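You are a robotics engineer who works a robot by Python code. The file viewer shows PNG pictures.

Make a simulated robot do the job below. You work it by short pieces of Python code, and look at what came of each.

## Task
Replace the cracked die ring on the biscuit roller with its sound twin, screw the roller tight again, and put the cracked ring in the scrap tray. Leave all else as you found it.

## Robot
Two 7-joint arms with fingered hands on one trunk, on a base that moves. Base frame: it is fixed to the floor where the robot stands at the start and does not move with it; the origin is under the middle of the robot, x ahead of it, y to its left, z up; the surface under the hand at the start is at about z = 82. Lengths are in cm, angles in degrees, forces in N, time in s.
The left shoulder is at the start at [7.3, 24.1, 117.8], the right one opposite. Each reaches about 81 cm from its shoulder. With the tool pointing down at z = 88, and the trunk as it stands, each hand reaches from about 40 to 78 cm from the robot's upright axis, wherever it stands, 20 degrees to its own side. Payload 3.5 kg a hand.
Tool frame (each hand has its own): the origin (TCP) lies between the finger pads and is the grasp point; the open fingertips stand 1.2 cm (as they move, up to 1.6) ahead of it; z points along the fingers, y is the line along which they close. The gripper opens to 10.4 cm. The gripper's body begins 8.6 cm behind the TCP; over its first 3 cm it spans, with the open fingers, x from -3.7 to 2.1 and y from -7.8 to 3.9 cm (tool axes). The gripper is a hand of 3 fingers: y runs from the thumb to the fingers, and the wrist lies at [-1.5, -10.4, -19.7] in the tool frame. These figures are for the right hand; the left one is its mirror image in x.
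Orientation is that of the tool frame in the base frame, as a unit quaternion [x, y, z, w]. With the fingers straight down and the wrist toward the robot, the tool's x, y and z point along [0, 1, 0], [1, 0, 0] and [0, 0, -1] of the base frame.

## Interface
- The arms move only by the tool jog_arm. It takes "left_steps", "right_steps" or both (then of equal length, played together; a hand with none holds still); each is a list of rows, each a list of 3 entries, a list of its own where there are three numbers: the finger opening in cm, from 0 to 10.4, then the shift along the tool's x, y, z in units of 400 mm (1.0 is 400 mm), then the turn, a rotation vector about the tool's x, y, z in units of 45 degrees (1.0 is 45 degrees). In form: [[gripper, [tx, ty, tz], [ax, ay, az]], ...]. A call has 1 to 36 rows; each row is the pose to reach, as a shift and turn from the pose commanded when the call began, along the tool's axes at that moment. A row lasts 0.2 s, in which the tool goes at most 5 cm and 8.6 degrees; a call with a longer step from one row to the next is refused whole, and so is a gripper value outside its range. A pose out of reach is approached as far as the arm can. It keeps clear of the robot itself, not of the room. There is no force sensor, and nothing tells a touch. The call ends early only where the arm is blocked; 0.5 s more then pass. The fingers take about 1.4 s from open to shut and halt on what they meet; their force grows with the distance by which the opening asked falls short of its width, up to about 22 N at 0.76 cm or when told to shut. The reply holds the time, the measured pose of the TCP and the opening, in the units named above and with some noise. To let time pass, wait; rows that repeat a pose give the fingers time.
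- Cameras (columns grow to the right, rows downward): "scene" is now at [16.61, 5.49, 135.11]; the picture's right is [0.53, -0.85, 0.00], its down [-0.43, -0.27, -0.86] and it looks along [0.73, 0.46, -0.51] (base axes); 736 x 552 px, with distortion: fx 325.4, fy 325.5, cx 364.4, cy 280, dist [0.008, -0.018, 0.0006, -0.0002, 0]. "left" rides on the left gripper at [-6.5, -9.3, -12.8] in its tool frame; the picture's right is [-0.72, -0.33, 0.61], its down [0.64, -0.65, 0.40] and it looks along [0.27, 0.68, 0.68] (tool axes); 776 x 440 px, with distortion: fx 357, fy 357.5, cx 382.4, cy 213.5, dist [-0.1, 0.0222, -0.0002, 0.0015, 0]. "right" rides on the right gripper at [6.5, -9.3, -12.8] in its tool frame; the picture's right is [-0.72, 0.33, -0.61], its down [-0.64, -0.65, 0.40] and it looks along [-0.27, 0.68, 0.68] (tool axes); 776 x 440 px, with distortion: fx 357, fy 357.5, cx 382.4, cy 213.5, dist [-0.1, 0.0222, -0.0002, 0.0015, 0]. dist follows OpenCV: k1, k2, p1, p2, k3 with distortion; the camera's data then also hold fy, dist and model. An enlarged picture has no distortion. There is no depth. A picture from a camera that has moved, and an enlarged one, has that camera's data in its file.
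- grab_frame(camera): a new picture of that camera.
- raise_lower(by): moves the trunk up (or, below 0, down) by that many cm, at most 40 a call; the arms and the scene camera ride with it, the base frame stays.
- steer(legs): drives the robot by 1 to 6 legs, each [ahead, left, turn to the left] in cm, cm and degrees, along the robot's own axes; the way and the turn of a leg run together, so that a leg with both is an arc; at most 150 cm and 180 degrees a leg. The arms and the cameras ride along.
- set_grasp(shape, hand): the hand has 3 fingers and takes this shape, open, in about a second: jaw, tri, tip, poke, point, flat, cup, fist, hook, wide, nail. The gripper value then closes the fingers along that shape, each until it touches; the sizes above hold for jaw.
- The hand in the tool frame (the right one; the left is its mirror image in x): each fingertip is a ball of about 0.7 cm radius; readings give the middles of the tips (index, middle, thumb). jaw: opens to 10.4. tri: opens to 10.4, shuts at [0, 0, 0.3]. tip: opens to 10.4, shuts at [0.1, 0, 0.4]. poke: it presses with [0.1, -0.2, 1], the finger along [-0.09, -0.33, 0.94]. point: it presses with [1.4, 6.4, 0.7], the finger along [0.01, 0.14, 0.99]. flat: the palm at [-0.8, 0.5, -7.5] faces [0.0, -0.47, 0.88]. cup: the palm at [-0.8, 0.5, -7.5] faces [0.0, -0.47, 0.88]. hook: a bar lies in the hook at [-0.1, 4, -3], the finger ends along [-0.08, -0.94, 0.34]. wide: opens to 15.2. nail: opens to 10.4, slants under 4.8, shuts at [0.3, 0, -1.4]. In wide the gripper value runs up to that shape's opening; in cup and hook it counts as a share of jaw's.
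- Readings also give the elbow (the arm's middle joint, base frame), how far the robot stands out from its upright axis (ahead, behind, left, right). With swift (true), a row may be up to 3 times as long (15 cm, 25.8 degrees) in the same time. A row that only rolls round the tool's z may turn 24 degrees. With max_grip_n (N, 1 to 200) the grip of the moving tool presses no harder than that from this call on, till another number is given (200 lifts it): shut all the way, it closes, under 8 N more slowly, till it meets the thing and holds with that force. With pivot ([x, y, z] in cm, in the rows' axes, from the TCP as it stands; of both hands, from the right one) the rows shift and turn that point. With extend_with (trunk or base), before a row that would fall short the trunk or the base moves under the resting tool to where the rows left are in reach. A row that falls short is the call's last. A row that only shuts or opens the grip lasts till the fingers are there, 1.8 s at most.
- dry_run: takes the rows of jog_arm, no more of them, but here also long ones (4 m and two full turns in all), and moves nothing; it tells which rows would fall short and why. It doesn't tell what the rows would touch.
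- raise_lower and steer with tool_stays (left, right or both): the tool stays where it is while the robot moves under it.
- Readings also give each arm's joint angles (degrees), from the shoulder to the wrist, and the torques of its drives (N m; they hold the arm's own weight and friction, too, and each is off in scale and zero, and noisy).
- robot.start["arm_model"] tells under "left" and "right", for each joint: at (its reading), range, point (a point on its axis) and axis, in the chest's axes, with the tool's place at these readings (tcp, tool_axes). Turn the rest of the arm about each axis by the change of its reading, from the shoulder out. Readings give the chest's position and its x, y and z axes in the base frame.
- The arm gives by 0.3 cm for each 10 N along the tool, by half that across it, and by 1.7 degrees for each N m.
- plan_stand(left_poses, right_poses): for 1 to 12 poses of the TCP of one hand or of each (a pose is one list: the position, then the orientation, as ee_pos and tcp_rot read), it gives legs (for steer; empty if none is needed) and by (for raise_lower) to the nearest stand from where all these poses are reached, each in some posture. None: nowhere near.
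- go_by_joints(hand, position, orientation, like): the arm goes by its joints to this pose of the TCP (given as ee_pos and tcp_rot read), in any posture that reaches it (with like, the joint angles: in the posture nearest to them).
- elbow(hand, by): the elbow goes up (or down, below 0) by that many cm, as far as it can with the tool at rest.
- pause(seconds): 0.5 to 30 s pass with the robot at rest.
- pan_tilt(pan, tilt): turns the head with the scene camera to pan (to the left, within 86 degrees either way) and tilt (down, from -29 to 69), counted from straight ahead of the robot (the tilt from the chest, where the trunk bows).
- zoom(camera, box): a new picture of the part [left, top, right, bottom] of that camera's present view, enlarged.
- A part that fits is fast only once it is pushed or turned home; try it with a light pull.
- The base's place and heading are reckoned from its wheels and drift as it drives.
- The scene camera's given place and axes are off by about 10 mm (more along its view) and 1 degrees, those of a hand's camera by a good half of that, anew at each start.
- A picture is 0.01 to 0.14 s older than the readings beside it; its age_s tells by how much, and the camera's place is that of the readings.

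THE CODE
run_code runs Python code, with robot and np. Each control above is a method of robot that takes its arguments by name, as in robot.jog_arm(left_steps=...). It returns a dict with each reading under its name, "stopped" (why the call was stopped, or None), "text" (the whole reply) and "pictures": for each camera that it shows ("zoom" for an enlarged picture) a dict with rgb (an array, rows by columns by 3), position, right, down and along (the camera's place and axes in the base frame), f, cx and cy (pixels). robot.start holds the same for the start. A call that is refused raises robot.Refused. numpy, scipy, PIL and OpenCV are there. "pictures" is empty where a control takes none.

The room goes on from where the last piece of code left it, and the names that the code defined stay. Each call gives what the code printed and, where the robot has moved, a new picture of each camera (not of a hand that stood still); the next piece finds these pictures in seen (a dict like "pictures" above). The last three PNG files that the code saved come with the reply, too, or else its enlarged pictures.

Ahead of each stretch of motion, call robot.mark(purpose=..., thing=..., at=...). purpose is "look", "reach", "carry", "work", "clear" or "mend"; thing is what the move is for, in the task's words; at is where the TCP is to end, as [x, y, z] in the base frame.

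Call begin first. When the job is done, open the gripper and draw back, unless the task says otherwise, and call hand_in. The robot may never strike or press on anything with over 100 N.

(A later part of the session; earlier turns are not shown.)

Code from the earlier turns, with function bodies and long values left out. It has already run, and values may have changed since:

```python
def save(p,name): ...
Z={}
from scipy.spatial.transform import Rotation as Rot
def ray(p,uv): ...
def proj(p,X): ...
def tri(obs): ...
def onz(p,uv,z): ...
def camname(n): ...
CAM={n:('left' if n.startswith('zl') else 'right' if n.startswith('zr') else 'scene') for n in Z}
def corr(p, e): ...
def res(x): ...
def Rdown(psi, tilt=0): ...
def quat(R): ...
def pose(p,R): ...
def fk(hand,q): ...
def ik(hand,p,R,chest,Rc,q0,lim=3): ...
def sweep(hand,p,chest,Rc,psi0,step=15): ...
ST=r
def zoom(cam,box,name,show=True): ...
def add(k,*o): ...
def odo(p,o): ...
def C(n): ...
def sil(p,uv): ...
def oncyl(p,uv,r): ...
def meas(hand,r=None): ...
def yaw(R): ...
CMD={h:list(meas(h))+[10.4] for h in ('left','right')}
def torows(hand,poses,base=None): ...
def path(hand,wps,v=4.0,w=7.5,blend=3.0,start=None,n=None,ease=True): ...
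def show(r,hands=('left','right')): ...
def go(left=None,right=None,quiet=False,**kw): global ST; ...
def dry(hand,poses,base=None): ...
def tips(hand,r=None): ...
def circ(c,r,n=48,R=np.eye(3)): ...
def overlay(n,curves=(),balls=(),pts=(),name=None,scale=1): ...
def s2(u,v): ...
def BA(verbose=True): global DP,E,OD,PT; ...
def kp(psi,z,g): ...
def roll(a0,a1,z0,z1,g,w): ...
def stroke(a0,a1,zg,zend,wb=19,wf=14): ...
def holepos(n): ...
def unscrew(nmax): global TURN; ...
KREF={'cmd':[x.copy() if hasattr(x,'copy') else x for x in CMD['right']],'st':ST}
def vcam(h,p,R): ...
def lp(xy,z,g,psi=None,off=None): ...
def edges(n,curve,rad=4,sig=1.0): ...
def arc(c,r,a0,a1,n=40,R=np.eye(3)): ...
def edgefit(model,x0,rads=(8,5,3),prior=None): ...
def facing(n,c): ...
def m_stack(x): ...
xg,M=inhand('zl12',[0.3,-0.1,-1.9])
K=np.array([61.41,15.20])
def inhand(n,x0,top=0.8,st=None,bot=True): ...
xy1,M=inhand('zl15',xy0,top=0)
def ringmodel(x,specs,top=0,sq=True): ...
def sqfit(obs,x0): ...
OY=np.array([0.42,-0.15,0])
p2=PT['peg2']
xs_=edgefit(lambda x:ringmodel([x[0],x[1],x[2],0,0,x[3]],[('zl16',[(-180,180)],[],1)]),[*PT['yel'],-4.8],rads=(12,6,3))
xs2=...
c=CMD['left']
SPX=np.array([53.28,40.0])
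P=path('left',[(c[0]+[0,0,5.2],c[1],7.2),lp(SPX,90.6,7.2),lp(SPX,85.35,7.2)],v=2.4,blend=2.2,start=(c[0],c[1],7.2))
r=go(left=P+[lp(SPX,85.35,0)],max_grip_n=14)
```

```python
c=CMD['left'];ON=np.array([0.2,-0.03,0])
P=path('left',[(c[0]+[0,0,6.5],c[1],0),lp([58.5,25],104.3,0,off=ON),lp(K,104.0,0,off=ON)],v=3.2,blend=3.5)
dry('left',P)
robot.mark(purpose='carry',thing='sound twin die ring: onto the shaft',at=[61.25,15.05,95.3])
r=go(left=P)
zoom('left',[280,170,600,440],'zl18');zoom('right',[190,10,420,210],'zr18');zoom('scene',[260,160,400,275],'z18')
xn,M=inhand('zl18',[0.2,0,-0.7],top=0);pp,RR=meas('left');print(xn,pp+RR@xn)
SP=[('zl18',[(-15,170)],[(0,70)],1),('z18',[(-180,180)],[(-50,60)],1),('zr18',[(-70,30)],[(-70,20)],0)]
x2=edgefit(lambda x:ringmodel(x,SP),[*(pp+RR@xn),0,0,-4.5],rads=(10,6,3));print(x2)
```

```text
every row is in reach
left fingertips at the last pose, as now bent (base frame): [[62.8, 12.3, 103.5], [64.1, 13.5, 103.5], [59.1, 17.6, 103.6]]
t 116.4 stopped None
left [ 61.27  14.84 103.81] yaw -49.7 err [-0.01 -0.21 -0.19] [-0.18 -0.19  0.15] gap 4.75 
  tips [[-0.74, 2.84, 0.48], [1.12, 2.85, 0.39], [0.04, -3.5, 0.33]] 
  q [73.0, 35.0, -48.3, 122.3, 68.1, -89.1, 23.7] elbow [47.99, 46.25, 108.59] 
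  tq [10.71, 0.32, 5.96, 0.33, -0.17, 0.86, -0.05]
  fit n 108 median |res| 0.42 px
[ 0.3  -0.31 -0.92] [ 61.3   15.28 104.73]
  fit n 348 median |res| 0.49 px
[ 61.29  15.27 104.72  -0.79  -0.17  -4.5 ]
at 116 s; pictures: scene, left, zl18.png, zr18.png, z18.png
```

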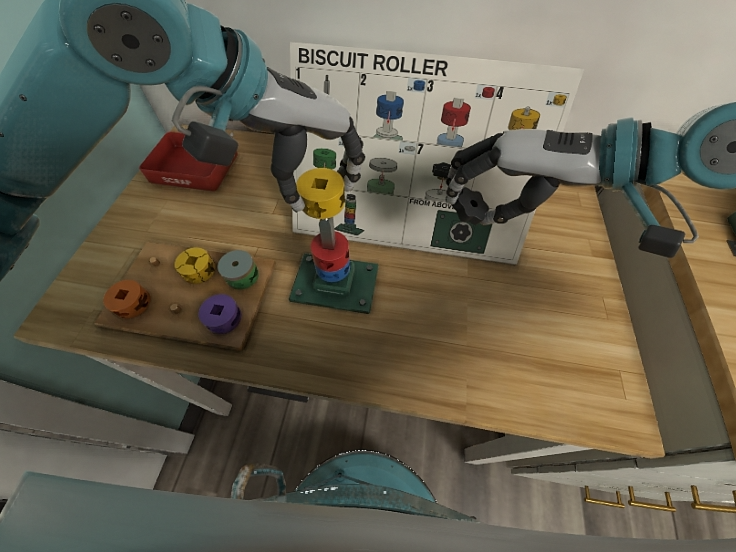

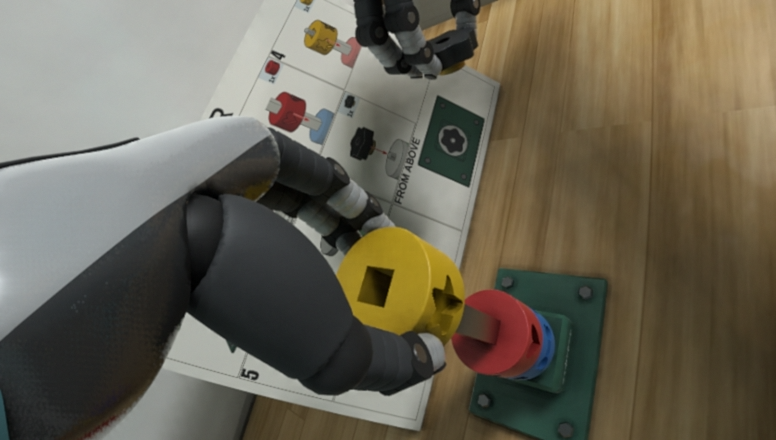

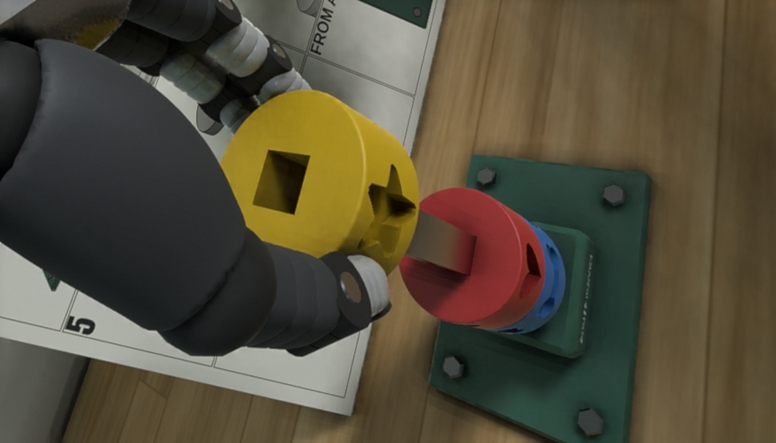

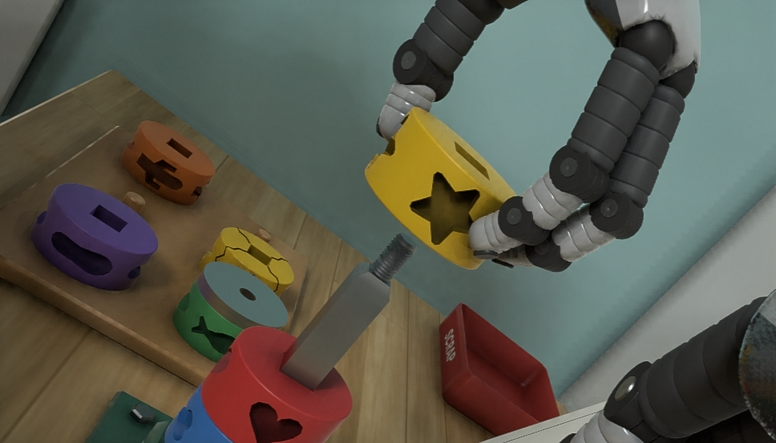

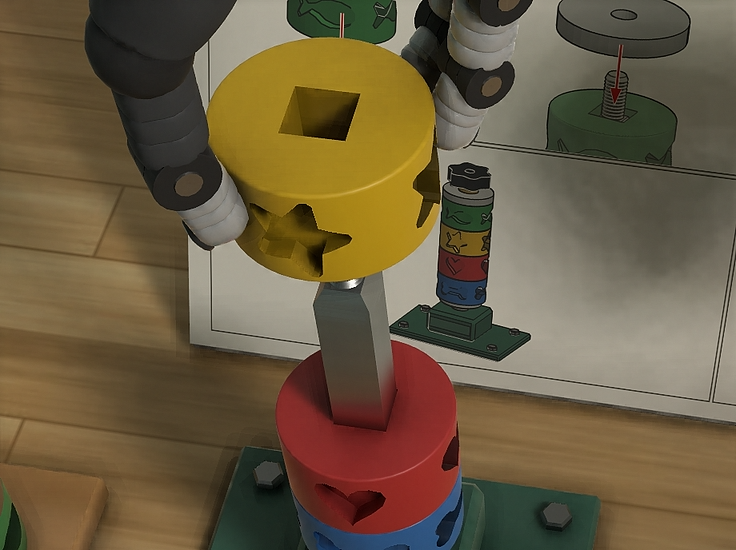

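```python
def redfit(nl,ns,nr,z=93.05):
    SPr=[(nl,[(-130,130)],[],0),(ns,[(-150,150)],[],0),(nr,[(-140,140)],[],0)]
    return edgefit(lambda x:ringmodel([x[0],x[1],x[2],0,0,0],SPr),[61.35,15.22,z],rads=(8,5,3))
xr=redfit('zl18','z18','zr18');print('red',xr,'ring-red',x2[:2]-xr[:2])
for n,zz in (('zl18',0),('z18',0),('zr18',0)):
    a=edgefit(lambda x:ringmodel([x[0],x[1],xr[2],0,0,0],[(n,[(-130,130)],[],0)]),xr[:2])
    b=edgefit(lambda x:ringmodel([x[0],x[1],x2[2],x2[3],x2[4],x2[5]],[s for s in SP if s[0]==n]),x2[:2])
    d=Z[n]['position'][:2]-a;d/=np.linalg.norm(d);nn=np.array([-d[1],d[0]])
    print(n,a,b,'lateral dir',nn,'offset %.2f'%((b-a)@nn))
```

```text
fit n 253 median |res| 0.74 px
red [61.28 15.22 93.02] ring-red [0.   0.05]
  fit n 80 median |res| 0.25 px
  fit n 118 median |res| 0.43 px
zl18 [61.29 15.21] [61.29 15.28] lateral dir [-0.22 -0.97] offset -0.06
  fit n 84 median |res| 0.48 px
  fit n 175 median |res| 0.47 px
z18 [61.25 15.21] [61.28 15.27] lateral dir [ 0.26 -0.97] offset -0.05
  fit n 78 median |res| 0.70 px
  fit n 63 median |res| 0.31 px
zr18 [61.35 15.25] [61.4  15.57] lateral dir [ 0.96 -0.29] offset -0.04
at 116 s; pictures: none, as the robot has not moved
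```

```python
c=CMD['left'];b=c[0]+[0.0,-0.03,0]
def dn(b,zs,g=0): return [(np.array([b[0],b[1],z]),CMD['left'][1],g) for z in zs]
r=go(left=dn(b,(103.5,102.6,101.7,101.1,100.7,100.3,99.9,99.5)))
zoom('left',[280,170,600,440],'zl19');zoom('right',[190,10,420,210],'zr19')
print(inhand('zl19',xn,top=0)[0])
```

```text
t 118.5 stopped None
left [61.32 14.91 99.23] yaw -49.7 err [ 0.04 -0.11 -0.27] [-0.18 -0.19  0.15] gap 4.75 
  tips [[-0.66, 2.87, 0.44], [1.12, 2.85, 0.39], [0.04, -3.5, 0.33]] 
  q [66.8, 36.7, -50.9, 123.1, 62.6, -84.0, 21.8] elbow [46.28, 46.93, 106.32] 
  tq [10.38, 1.03, 5.86, 0.76, -0.27, 0.89, -0.03]
  fit n 126 median |res| 0.53 px
[ 0.22 -0.11 -0.99]
at 118 s; pictures: scene, left, zl19.png, zr19.png
```

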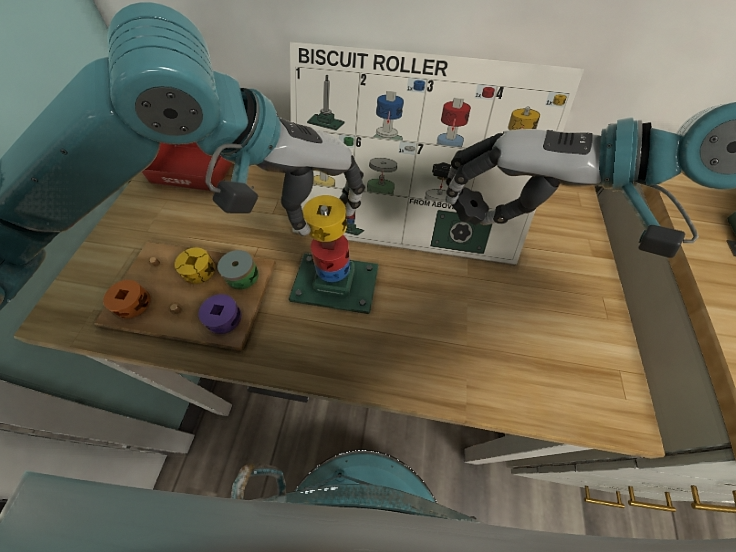

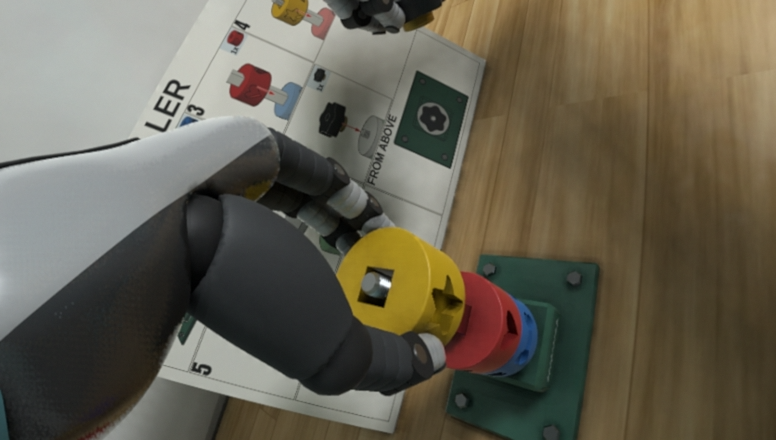

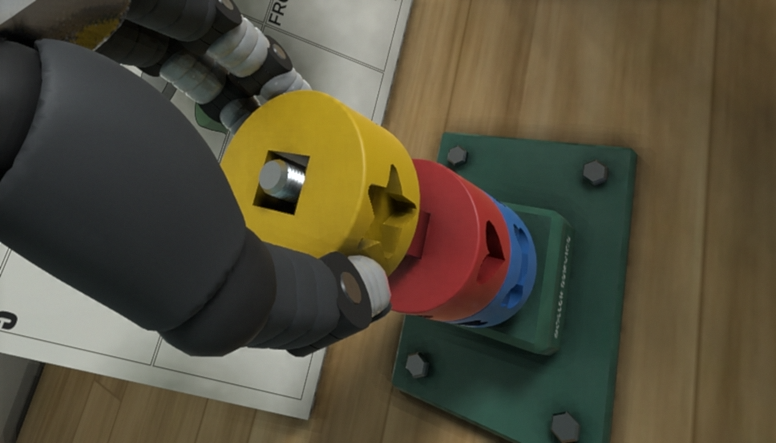

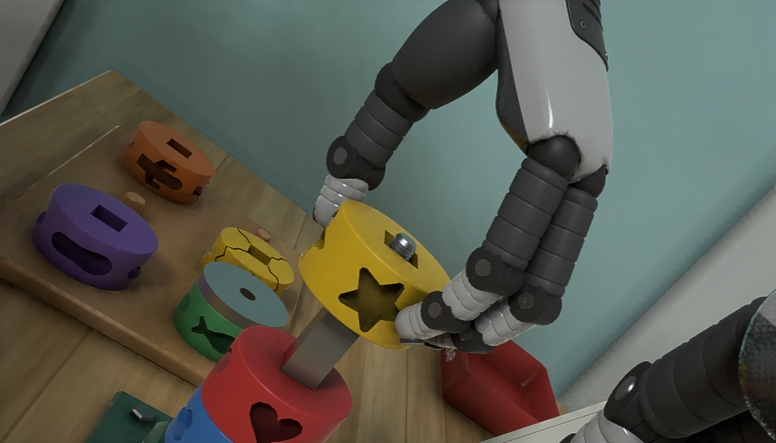

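```python
r=go(left=dn(b,(98.7,97.6,96.6,95.9,95.45,95.2)))
zoom('right',[190,10,420,210],'zr20');zoom('scene',[260,180,400,295],'z20')
```

```text
t 119.9 stopped None
left [61.24 14.89 95.25] yaw -49.7 err [-0.04 -0.13  0.05] [-0.18 -0.19  0.15] gap 4.69 
  tips [[-0.75, 2.98, 0.36], [1.12, 2.85, 0.39], [0.04, -3.5, 0.33]] 
  q [61.3, 38.0, -53.2, 122.7, 57.5, -79.1, 20.0] elbow [44.56, 47.57, 104.16] 
  tq [9.71, 2.9, 5.8, 0.38, -0.44, 0.14, -0.15]
at 120 s; pictures: scene, left, zr20.png, z20.png
```

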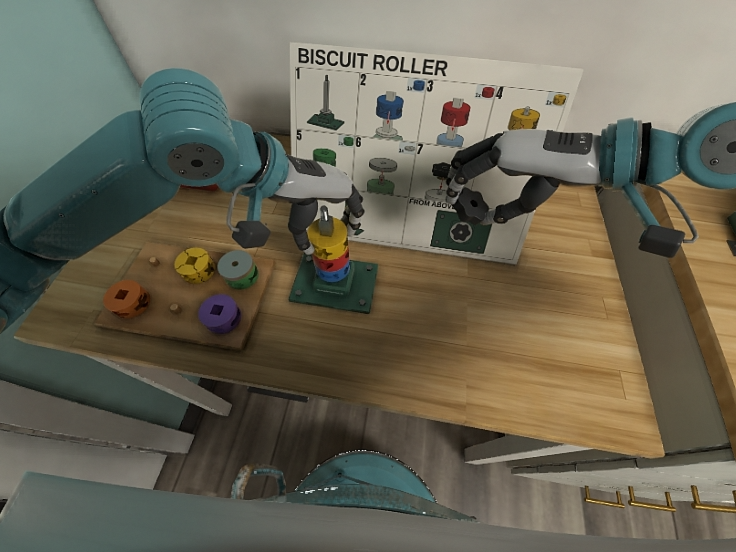

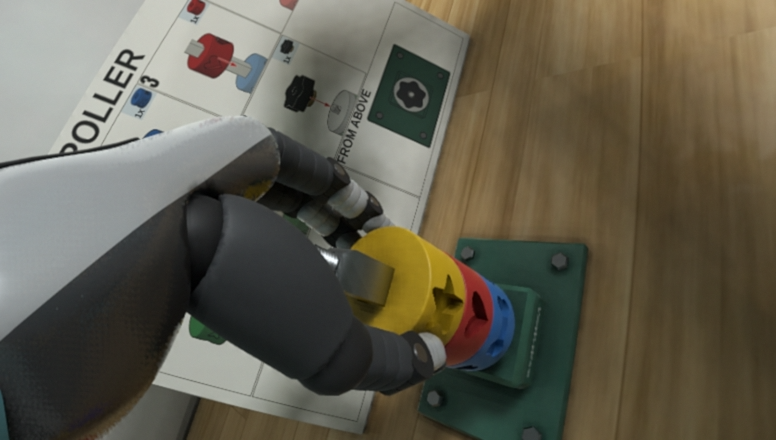

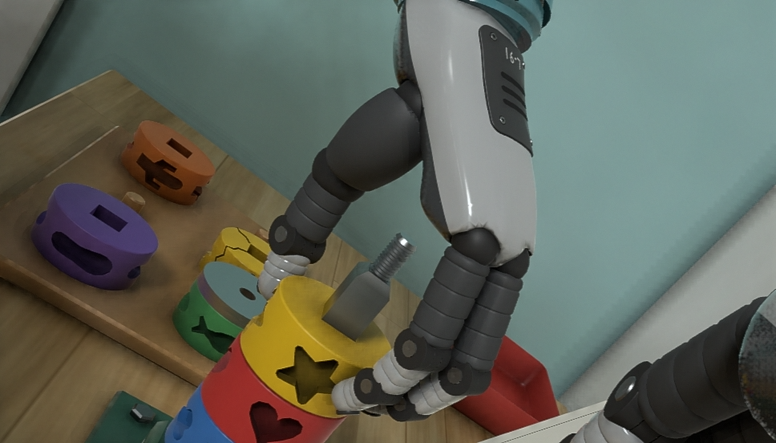

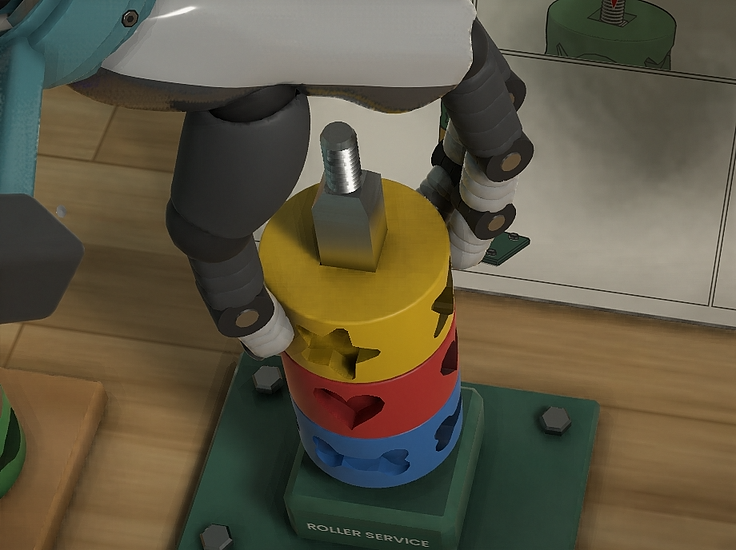

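```python
zoom('scene',[190,235,290,310],'z20g',show=False)
xg_=edgefit(lambda x:ringmodel([x[0],x[1],87.0,0,0,0],[('z20g',[(-180,180)],[(-50,50)],0)],top=0.8),[60.6,31.33],rads=(12,6,3));print('green',xg_)
GX=np.array([60.62,31.33]);OGr=np.array([0.28,-0.12,0])
c=CMD['left']
robot.mark(purpose='clear',thing='sound twin die ring',at=[61.25,15.0,103])
go(left=[(c[0],c[1],7.6)],quiet=True)
robot.mark(purpose='reach',thing='green die ring with the washer on it',at=[60.5,31.05,85.15])
P=path('left',[(np.array([*c[0][:2],103.6]),c[1],7.6),lp([61,24],103.6,7.5,off=OGr),lp(GX,96,7.4,off=OGr),lp(GX,85.25,7.2,off=OGr)],v=3.5,blend=3)
r=go(left=P+[lp(GX,85.25,0,off=OGr)],max_grip_n=14)
zoom('left',[280,170,600,440],'zl21');zoom('scene',[170,220,300,320],'z21')
print(inhand('zl21',xg)[0])
```

```text
fit n 153 median |res| 0.25 px
green [60.64 31.32]
t 125.8 stopped None
left [60.74 31.   84.94] yaw -49.7 err [ 0.26 -0.06 -0.31] [-0.14 -0.29  0.15] gap 4.91 
  tips [[-0.51, 2.9, 0.4], [1.06, 2.84, 0.39], [0.05, -3.72, 0.28]] 
  q [37.5, 64.0, -43.3, 117.3, 69.7, -53.6, -8.4] elbow [33.13, 57.25, 105.66] 
  tq [6.71, 6.53, 5.93, 1.44, 0.23, 0.58, -0.06]
  fit n 129 median |res| 0.27 px
[ 0.25 -0.16 -1.96]
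at 126 s; pictures: scene, left, zl21.png, z21.png
```

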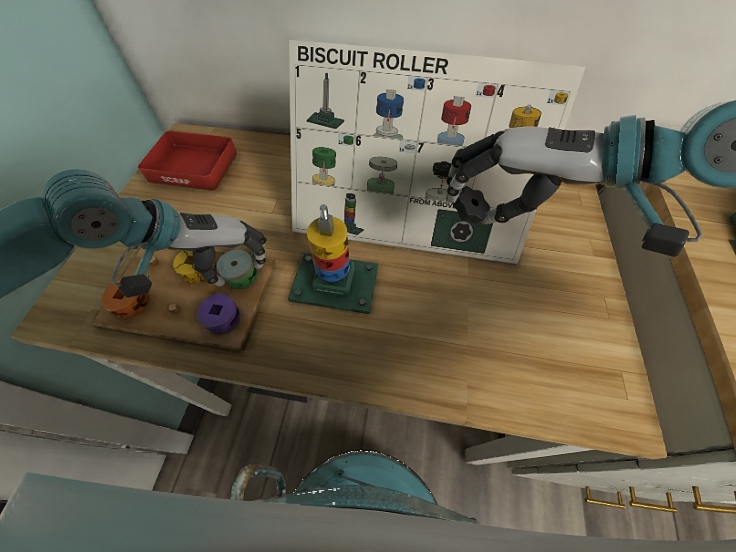

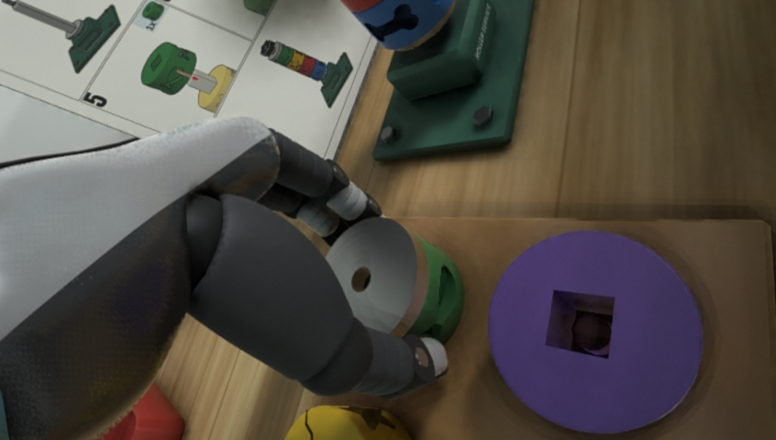

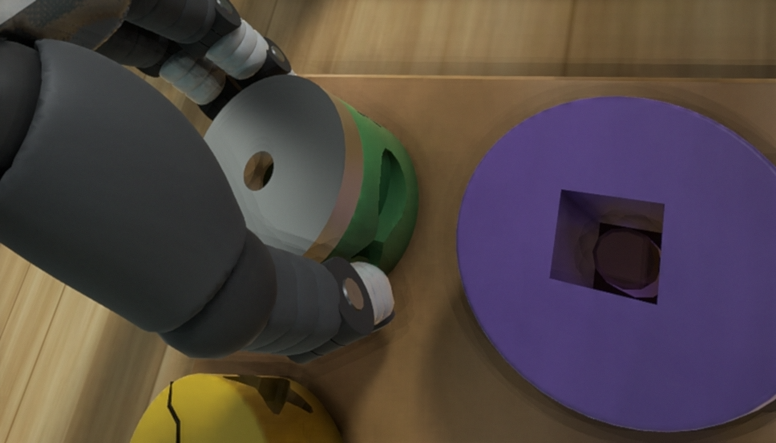

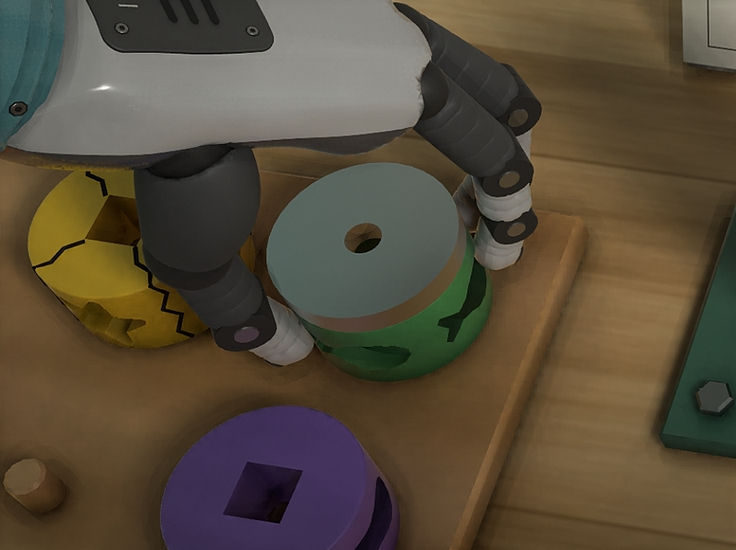

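```python
c=CMD['left'];ON=np.array([0.15,-0.05,0])
P=path('left',[(c[0]+[0,0,12],c[1],0),lp([61,23.5],104.2,0,off=ON),lp(K,104.0,0,off=ON)],v=2.6,blend=4)
robot.mark(purpose='carry',thing='green die ring with the washer: back onto the shaft',at=[61.3,15.05,98.0])
r=go(left=P)
zoom('left',[280,170,600,440],'zl22');zoom('right',[190,10,420,210],'zr22');zoom('scene',[260,140,400,275],'z22')
xn,M=inhand('zl22',[0.25,-0.16,-1.96]);pp,RR=meas('left');print(xn,pp+RR@xn)
SP=[('zl22',[(-15,170)],[(0,70)],0),('z22',[(-180,180)],[(-50,60)],0),('zr22',[(-70,30)],[(-70,20)],0)]
x3=edgefit(lambda x:ringmodel([*x,0],SP,top=0.8),[*(pp+RR@xn),0,0],rads=(10,6,3));print('ring',x3)
print('yellow',redfit('zl22','z22','zr22',96.02))
```

```text
t 129.0 stopped None
left [ 61.45  15.09 103.93] yaw -49.7 err [ 0.12  0.03 -0.07] [-0.03 -0.25  0.15] gap 4.55 
  tips [[-0.59, 2.81, 0.45], [1.12, 2.71, 0.37], [-0.08, -3.58, 0.34]] 
  q [73.7, 35.2, -48.2, 121.9, 68.7, -89.1, 23.4] elbow [47.85, 46.47, 108.82] 
  tq [11.25, 0.73, 6.47, 0.38, -0.22, 0.98, 0.01]
  fit n 116 median |res| 0.46 px
[ 0.3  -0.43 -1.94] [ 61.39  15.61 105.87]
  fit n 261 median |res| 0.41 px
ring [ 61.45  15.53 105.74  -2.7    1.7 ]
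  fit n 257 median |res| 0.59 px
yellow [61.37 15.28 95.93]
at 129 s; pictures: scene, left, zl22.png, zr22.png, z22.png
```

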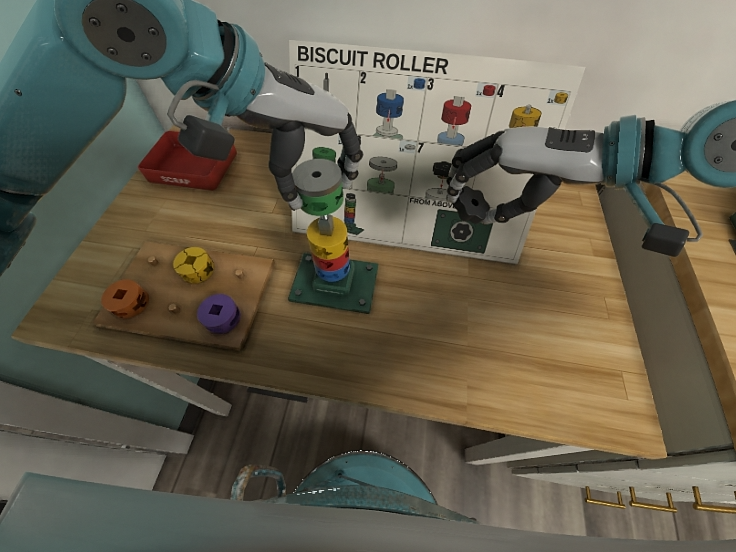

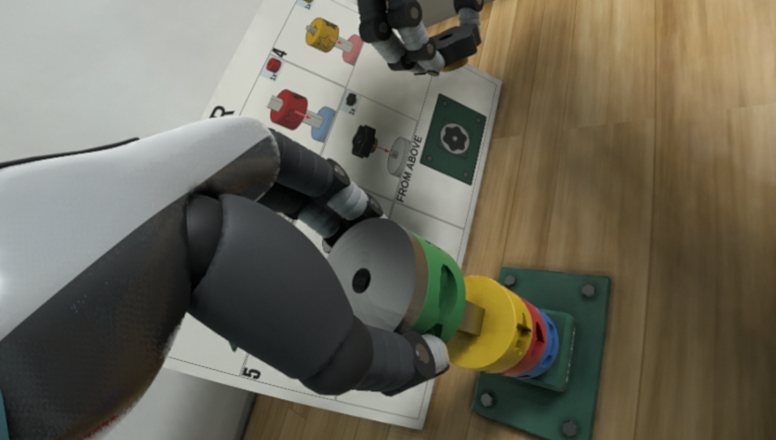

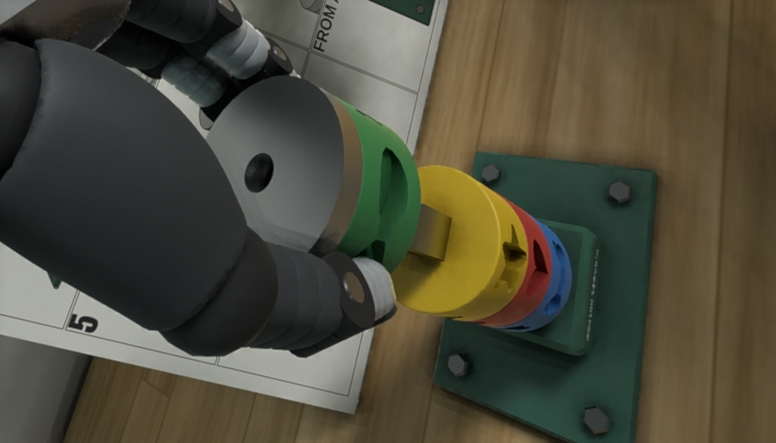

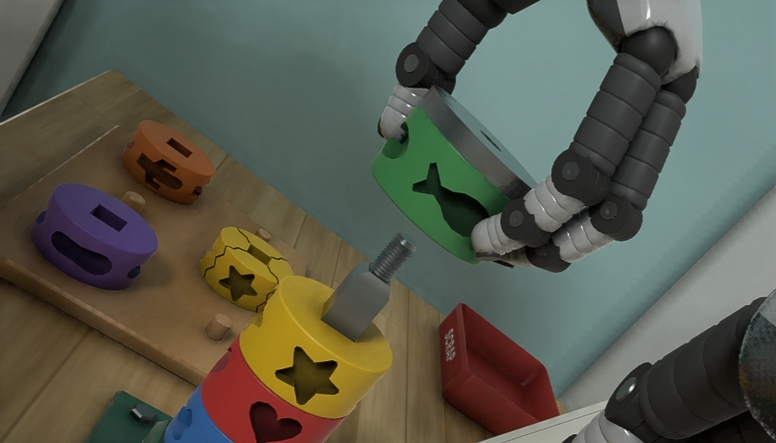

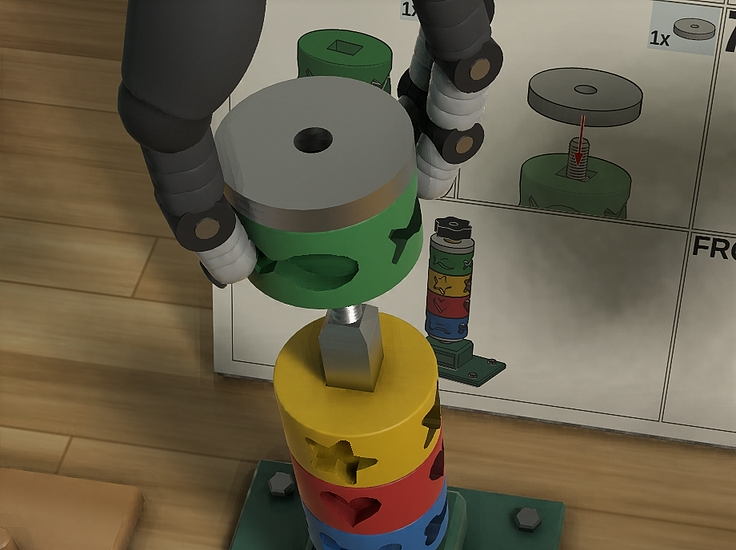

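```python
def gmodel(x,ns):
    # x: ring top centre(3), tilt(2), washer offset(2)
    R=Rot.from_rotvec([x[3],x[4],0],degrees=True).as_matrix();c=np.array(x[:3]);w=c+R@[x[5],x[6],0];M=[];up=R[:,2]
    for n,t,mid,b in zip(ns,((-15,170),(-100,100),(-70,30)),((0,60),(-45,60),(-65,20)),((0,70),(-50,60),(-70,20))):
        a=facing(n,c)
        M+=[(n,arc(w+0.8*up,2.8,a+t[0],a+t[1],60,R)),(n,arc(w,2.8,a+mid[0],a+mid[1],30,R)),(n,arc(c-2.96*up,2.79,a+b[0],a+b[1],30,R))]
        # side silhouette of the ring
        d=np.linalg.norm((Z[n]['position']-c)[:2]);al=np.degrees(np.arccos(2.8/d))
        for sg in ({'left':(1,),'scene':(1,),'right':(-1,)}[CAM[n]]):
            e=arc(c,2.8,a+sg*al,a+sg*al,1,R)[0];M.append((n,np.linspace(e-0.15*up,e-2.8*up,25)))
    M.append((ns[1],arc(w+0.8*up,0.55,0,360,40,R)));M.append((ns[0],arc(w+0.8*up,0.55,0,360,30,R)))
    return M
for ns,x0 in ((('zl12','z12','zr12'),[61.55,15.35,105.0,0,0,0,0]),(('zl22','z22','zr22'),[61.43,15.5,104.95,-2,1,0,0])):
    x=edgefit(lambda x:gmodel(x,ns),x0,rads=(7,5,3));R=Rot.from_rotvec([x[3],x[4],0],degrees=True).as_matrix()
    print(ns,x,'bottom',x[:3]-3*R[:,2])
    print('  below',redfit(*ns,96.0))
for n in ns: overlay(n,[c for m,c in gmodel(x,ns) if m==n])
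```

```text
fit n 487 median |res| 0.60 px
('zl12', 'z12', 'zr12') [ 61.62  15.4  105.16  -1.17   1.17  -0.09  -0.05] bottom [ 61.55  15.34 102.16]
  fit n 259 median |res| 0.74 px
  below [61.31 15.19 95.97]
  fit n 459 median |res| 0.66 px
('zl22', 'z22', 'zr22') [ 61.51  15.59 104.89  -3.46   2.37  -0.09  -0.15] bottom [ 61.39  15.41 101.9 ]
  fit n 256 median |res| 0.67 px
  below [61.37 15.28 95.93]
at 129 s; pictures: zl22_o.png, z22_o.png, zr22_o.png
```

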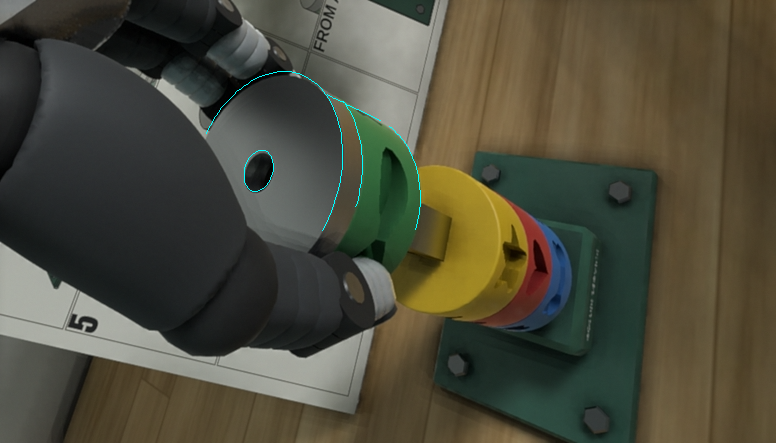

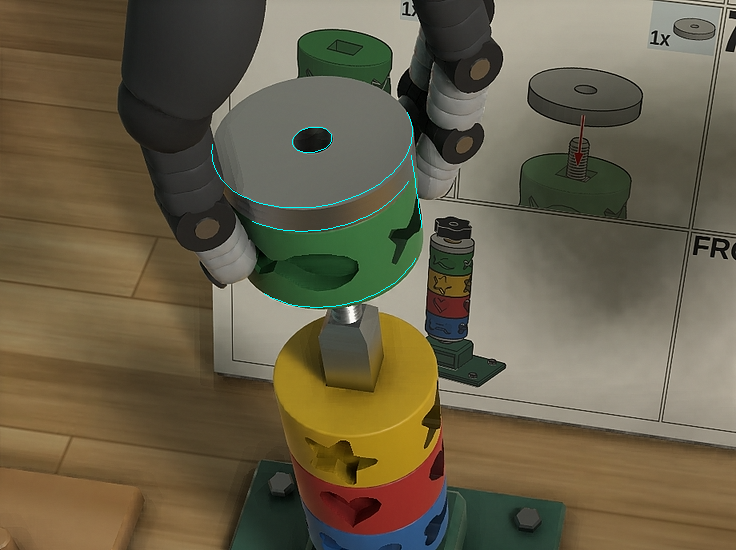

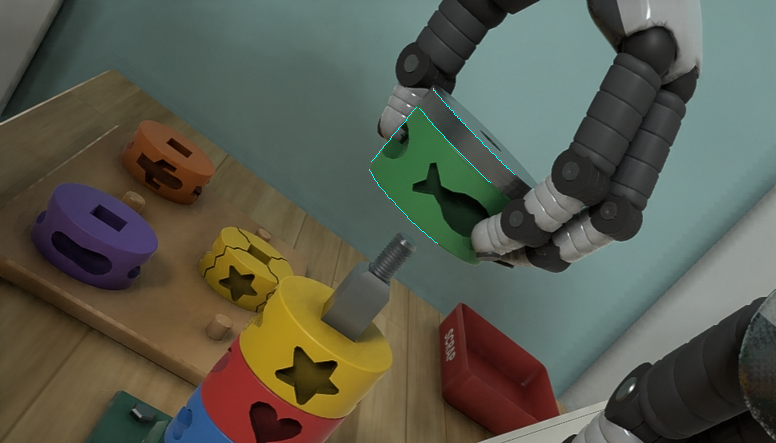

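```python
c=CMD['left'];dR=Rot.from_rotvec([2.6,-1.7,0],degrees=True).as_matrix()
piv=np.array([61.39,15.41,101.9]);pm=meas('left')[0]
newp=piv+dR@(pm-piv)+np.array([-0.03,-0.10,0]);b=c[0]+(newp-pm);Rn=dR@c[1];print(b)
P=[(np.array([b[0],b[1],z]),Rn,0) for z in (103.5,102.6,101.7,101.0,100.5,100.1,99.8)]
r=go(left=P)
zoom('left',[280,170,600,440],'zl23');zoom('right',[190,10,420,210],'zr23');zoom('scene',[260,160,400,275],'z23')
ns=('zl23','z23','zr23')
x=edgefit(lambda x:gmodel(x,ns),[61.38,15.3,100.7,0,0,0,0],rads=(8,5,3));print(x)
```

```text
[ 61.24  14.87 103.98]
t 130.7 stopped None
left [61.29 14.85 99.69] yaw -49.6 err [ 0.05 -0.02 -0.11] [-0.09  0.17  0.19] gap 4.55 
  tips [[-0.59, 2.81, 0.45], [1.1, 2.84, 0.42], [-0.08, -3.58, 0.34]] 
  q [69.6, 35.7, -52.4, 123.8, 61.6, -86.7, 23.1] elbow [47.11, 46.39, 106.4] 
  tq [10.59, 1.0, 5.78, 0.96, 0.08, 0.49, -0.03]
  fit n 397 median |res| 0.33 px
[ 61.39  15.32 100.8    0.43  -0.06  -0.02  -0.04]
at 131 s; pictures: scene, left, zl23.png, zr23.png, z23.png
```

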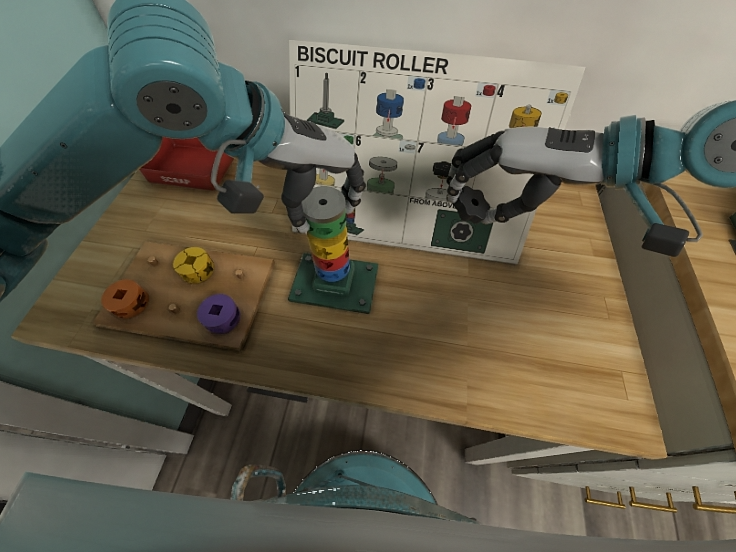

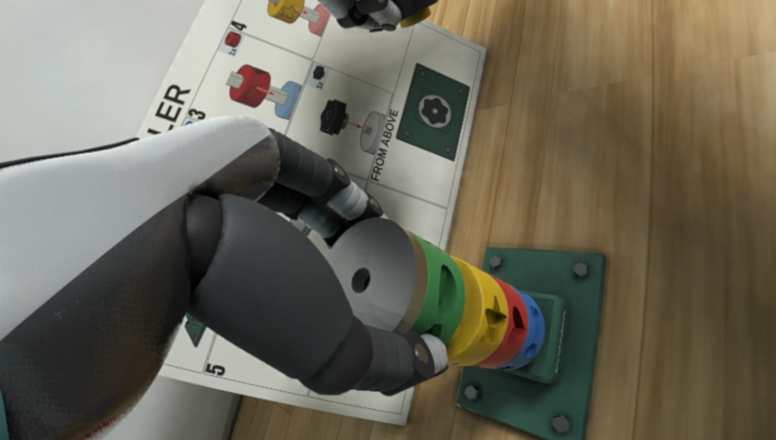

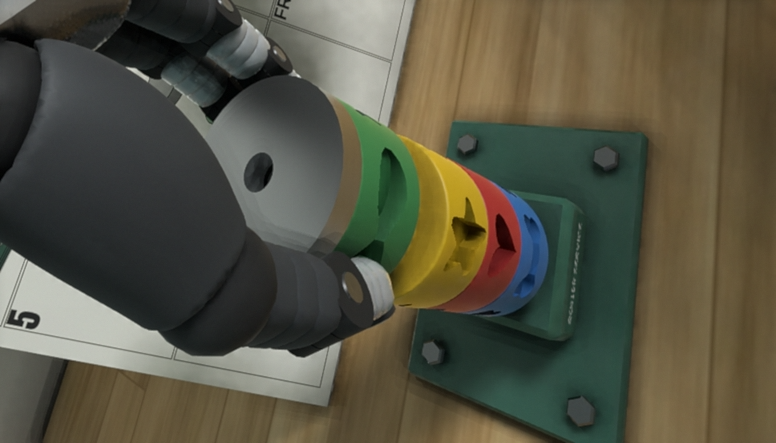

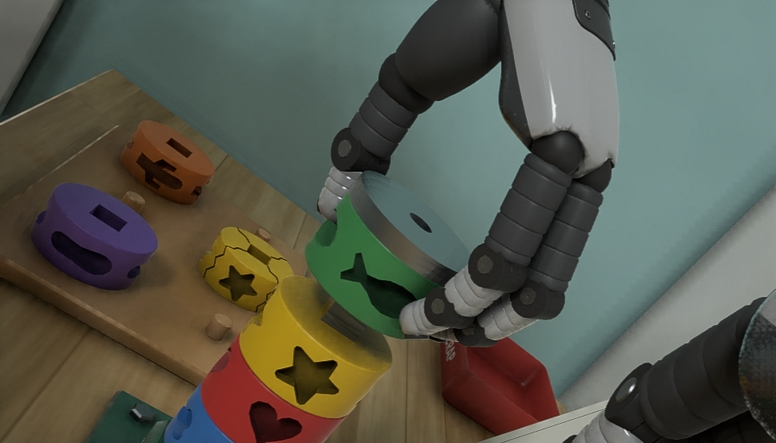

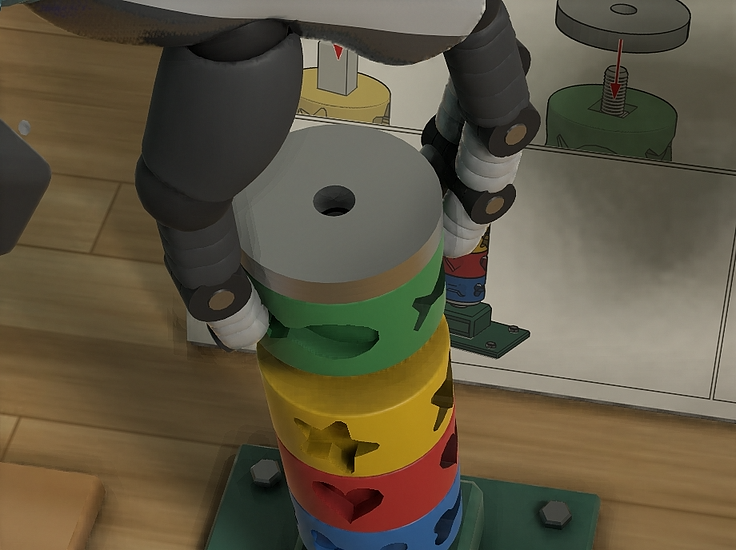

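```python
r=go(left=[(np.array([b[0],b[1],z]),Rn,0) for z in (99.6,99.4,99.2,99.0)])
zoom('right',[230,60,380,190],'zr24');zoom('scene',[280,175,380,250],'z24')
```

```text
t 131.8 stopped None
left [61.47 14.77 98.89] yaw -49.6 err [ 0.23 -0.1  -0.11] [-0.13  0.28  0.19] gap 4.55 
  tips [[-0.59, 2.81, 0.45], [1.1, 2.84, 0.42], [-0.03, -3.63, 0.29]] 
  q [68.7, 35.8, -52.9, 123.9, 60.6, -86.0, 23.0] elbow [47.18, 46.42, 106.49] 
  tq [10.15, 0.55, 5.57, 1.3, 0.35, 0.62, -0.02]
at 132 s; pictures: scene, left, zr24.png, z24.png
```

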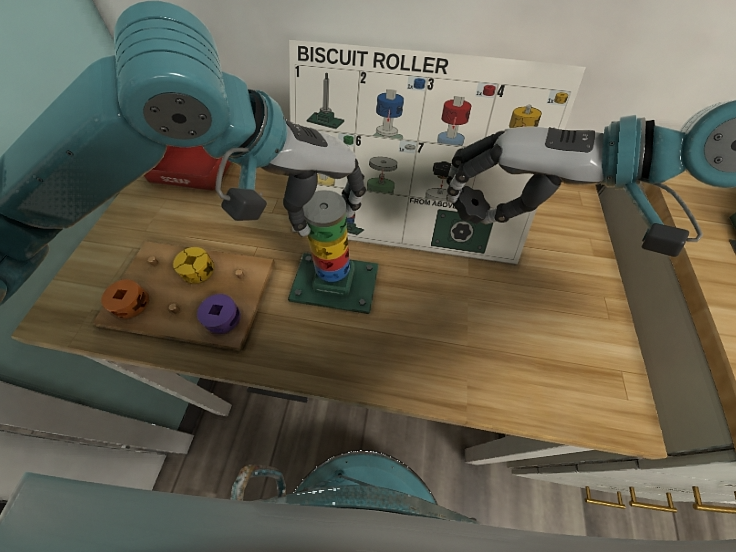

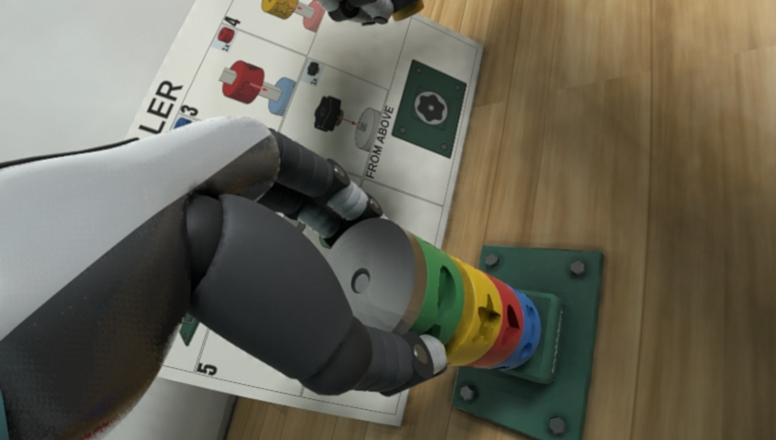

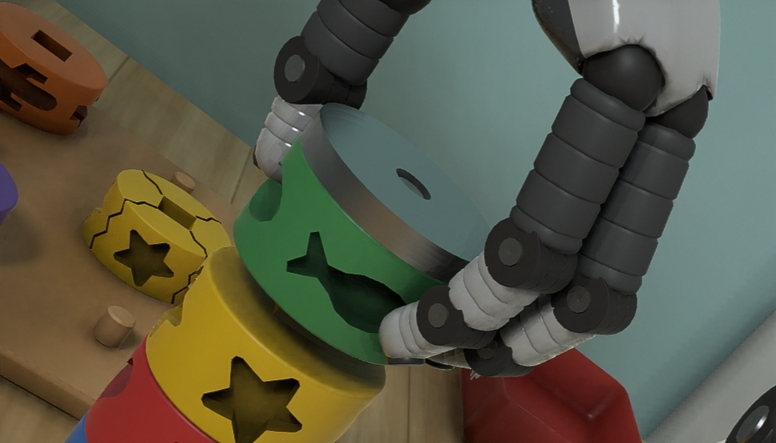

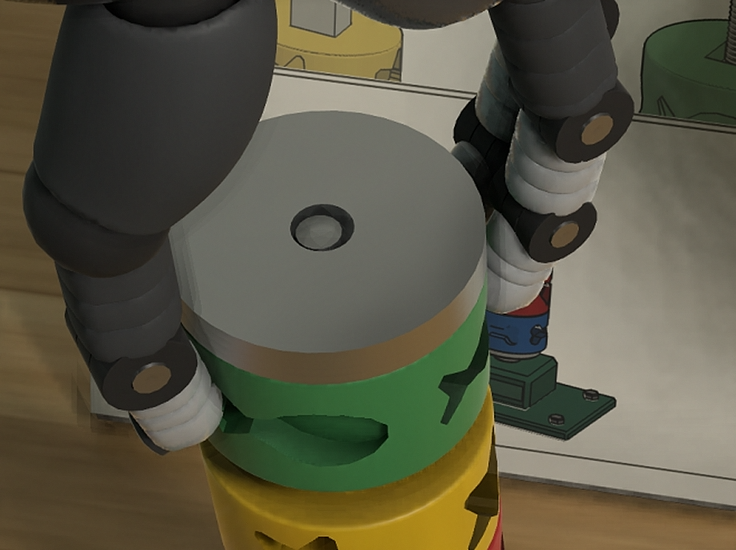

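```python
r=go(left=[(np.array([b[0]-0.05,b[1]+0.03,z]),Rn,0) for z in (98.6,98.2,97.9)])
zoom('right',[230,60,380,190],'zr25');zoom('scene',[280,180,380,255],'z25')
```

```text
t 132.8 stopped None
left [61.36 14.81 97.77] yaw -49.5 err [ 0.17 -0.09 -0.13] [-0.2   0.13  0.3 ] gap 4.56 
  tips [[-0.59, 2.81, 0.45], [1.1, 2.84, 0.42], [-0.03, -3.63, 0.29]] 
  q [67.2, 36.2, -53.6, 124.0, 59.2, -84.8, 22.7] elbow [46.75, 46.53, 106.28] 
  tq [9.64, 0.79, 5.39, 1.37, 0.41, 0.53, -0.01]
at 133 s; pictures: scene, left, zr25.png, z25.png
```

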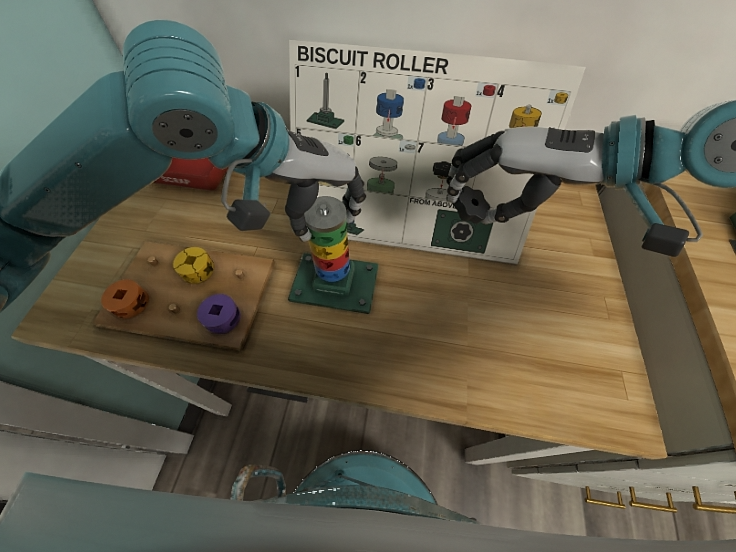

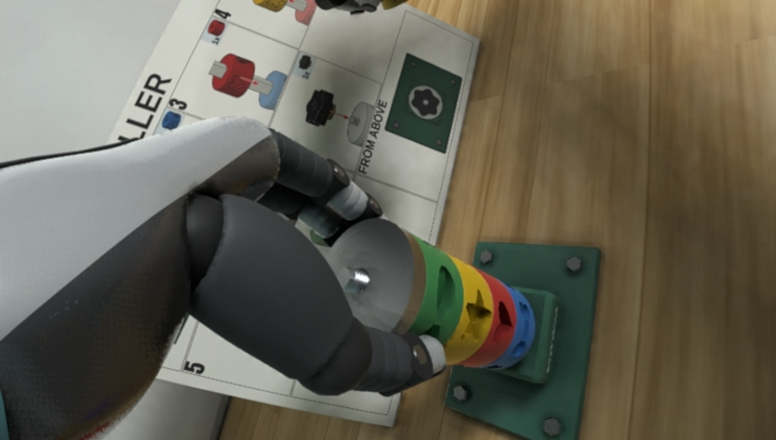

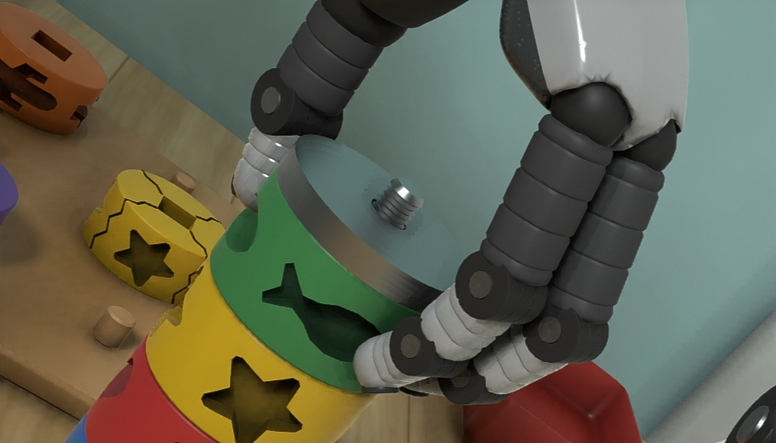

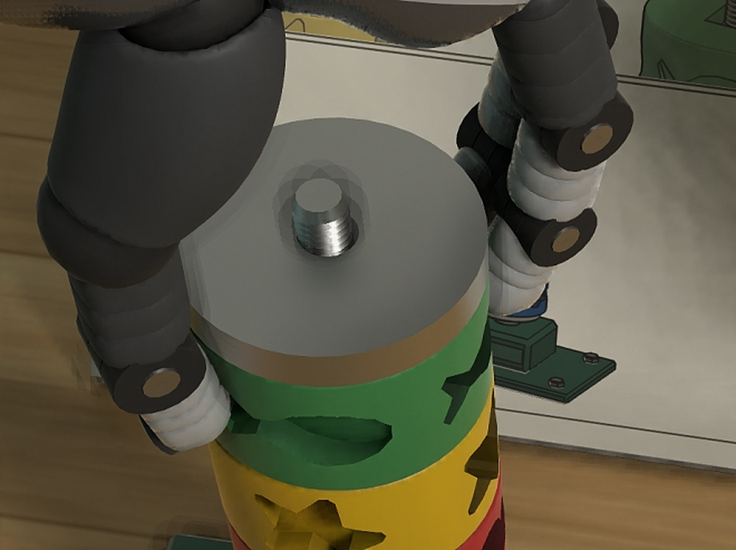

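```python
for pos,psi,tl in (([61,39,100],-50,0),([61,38,101],-65,0),([61,37,101],-70,10),([61,37,100],-65,15),([61,38,100],-70,20),([61,38,100],-60,20)):
    c=vcam('left',np.array(pos,float),Rdown(psi,tl));print(pos,psi,tl,'cam',c['position'],proj(c,[[*K,z] for z in (105,101,96,90)]).round(0).tolist())
print(KREF['cmd'][0],meas('right',KREF['st'])[0],CMD['right'][0],meas('right')[0])
print(KREF['st']['right_fingertips'],ST['right_fingertips'])
zoom('right',[250,170,500,400],'zr26')
```

```text
[61, 39, 100] -50 0 cam [ 50.59  41.99 112.29] [[413.0, -109.0], [445.0, -56.0], [477.0, -2.0], [506.0, 50.0]]
[61, 38, 101] -65 0 cam [ 51.72  43.58 113.29] [[352.0, -33.0], [385.0, 7.0], [419.0, 50.0], [452.0, 91.0]]
[61, 37, 101] -70 10 cam [ 51.56  45.25 111.55] [[362.0, 24.0], [394.0, 59.0], [429.0, 98.0], [464.0, 137.0]]
[61, 37, 100] -65 15 cam [ 50.5   45.19 109.55] [[385.0, 15.0], [417.0, 52.0], [452.0, 93.0], [487.0, 136.0]]
[61, 38, 100] -70 20 cam [ 50.99  47.81 108.48] [[384.0, 43.0], [414.0, 76.0], [448.0, 114.0], [484.0, 155.0]]
[61, 38, 100] -60 20 cam [ 49.44  45.92 108.48] [[418.0, 11.0], [448.0, 48.0], [482.0, 90.0], [518.0, 135.0]]
[ 61.37  15.17 102.44] [ 61.36  15.41 102.38] [ 63.   -3.5 101. ] [ 63.18  -3.29 101.  ]
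[[0.57, 2.44, 0.46], [-1.15, 2.29, 0.35], [0.09, -2.58, 0.33]] [[0.6, 2.34, 0.39], [-1.07, 2.28, 0.3], [-0.01, -2.74, 0.25]]
at 133 s; pictures: zr26.png
```

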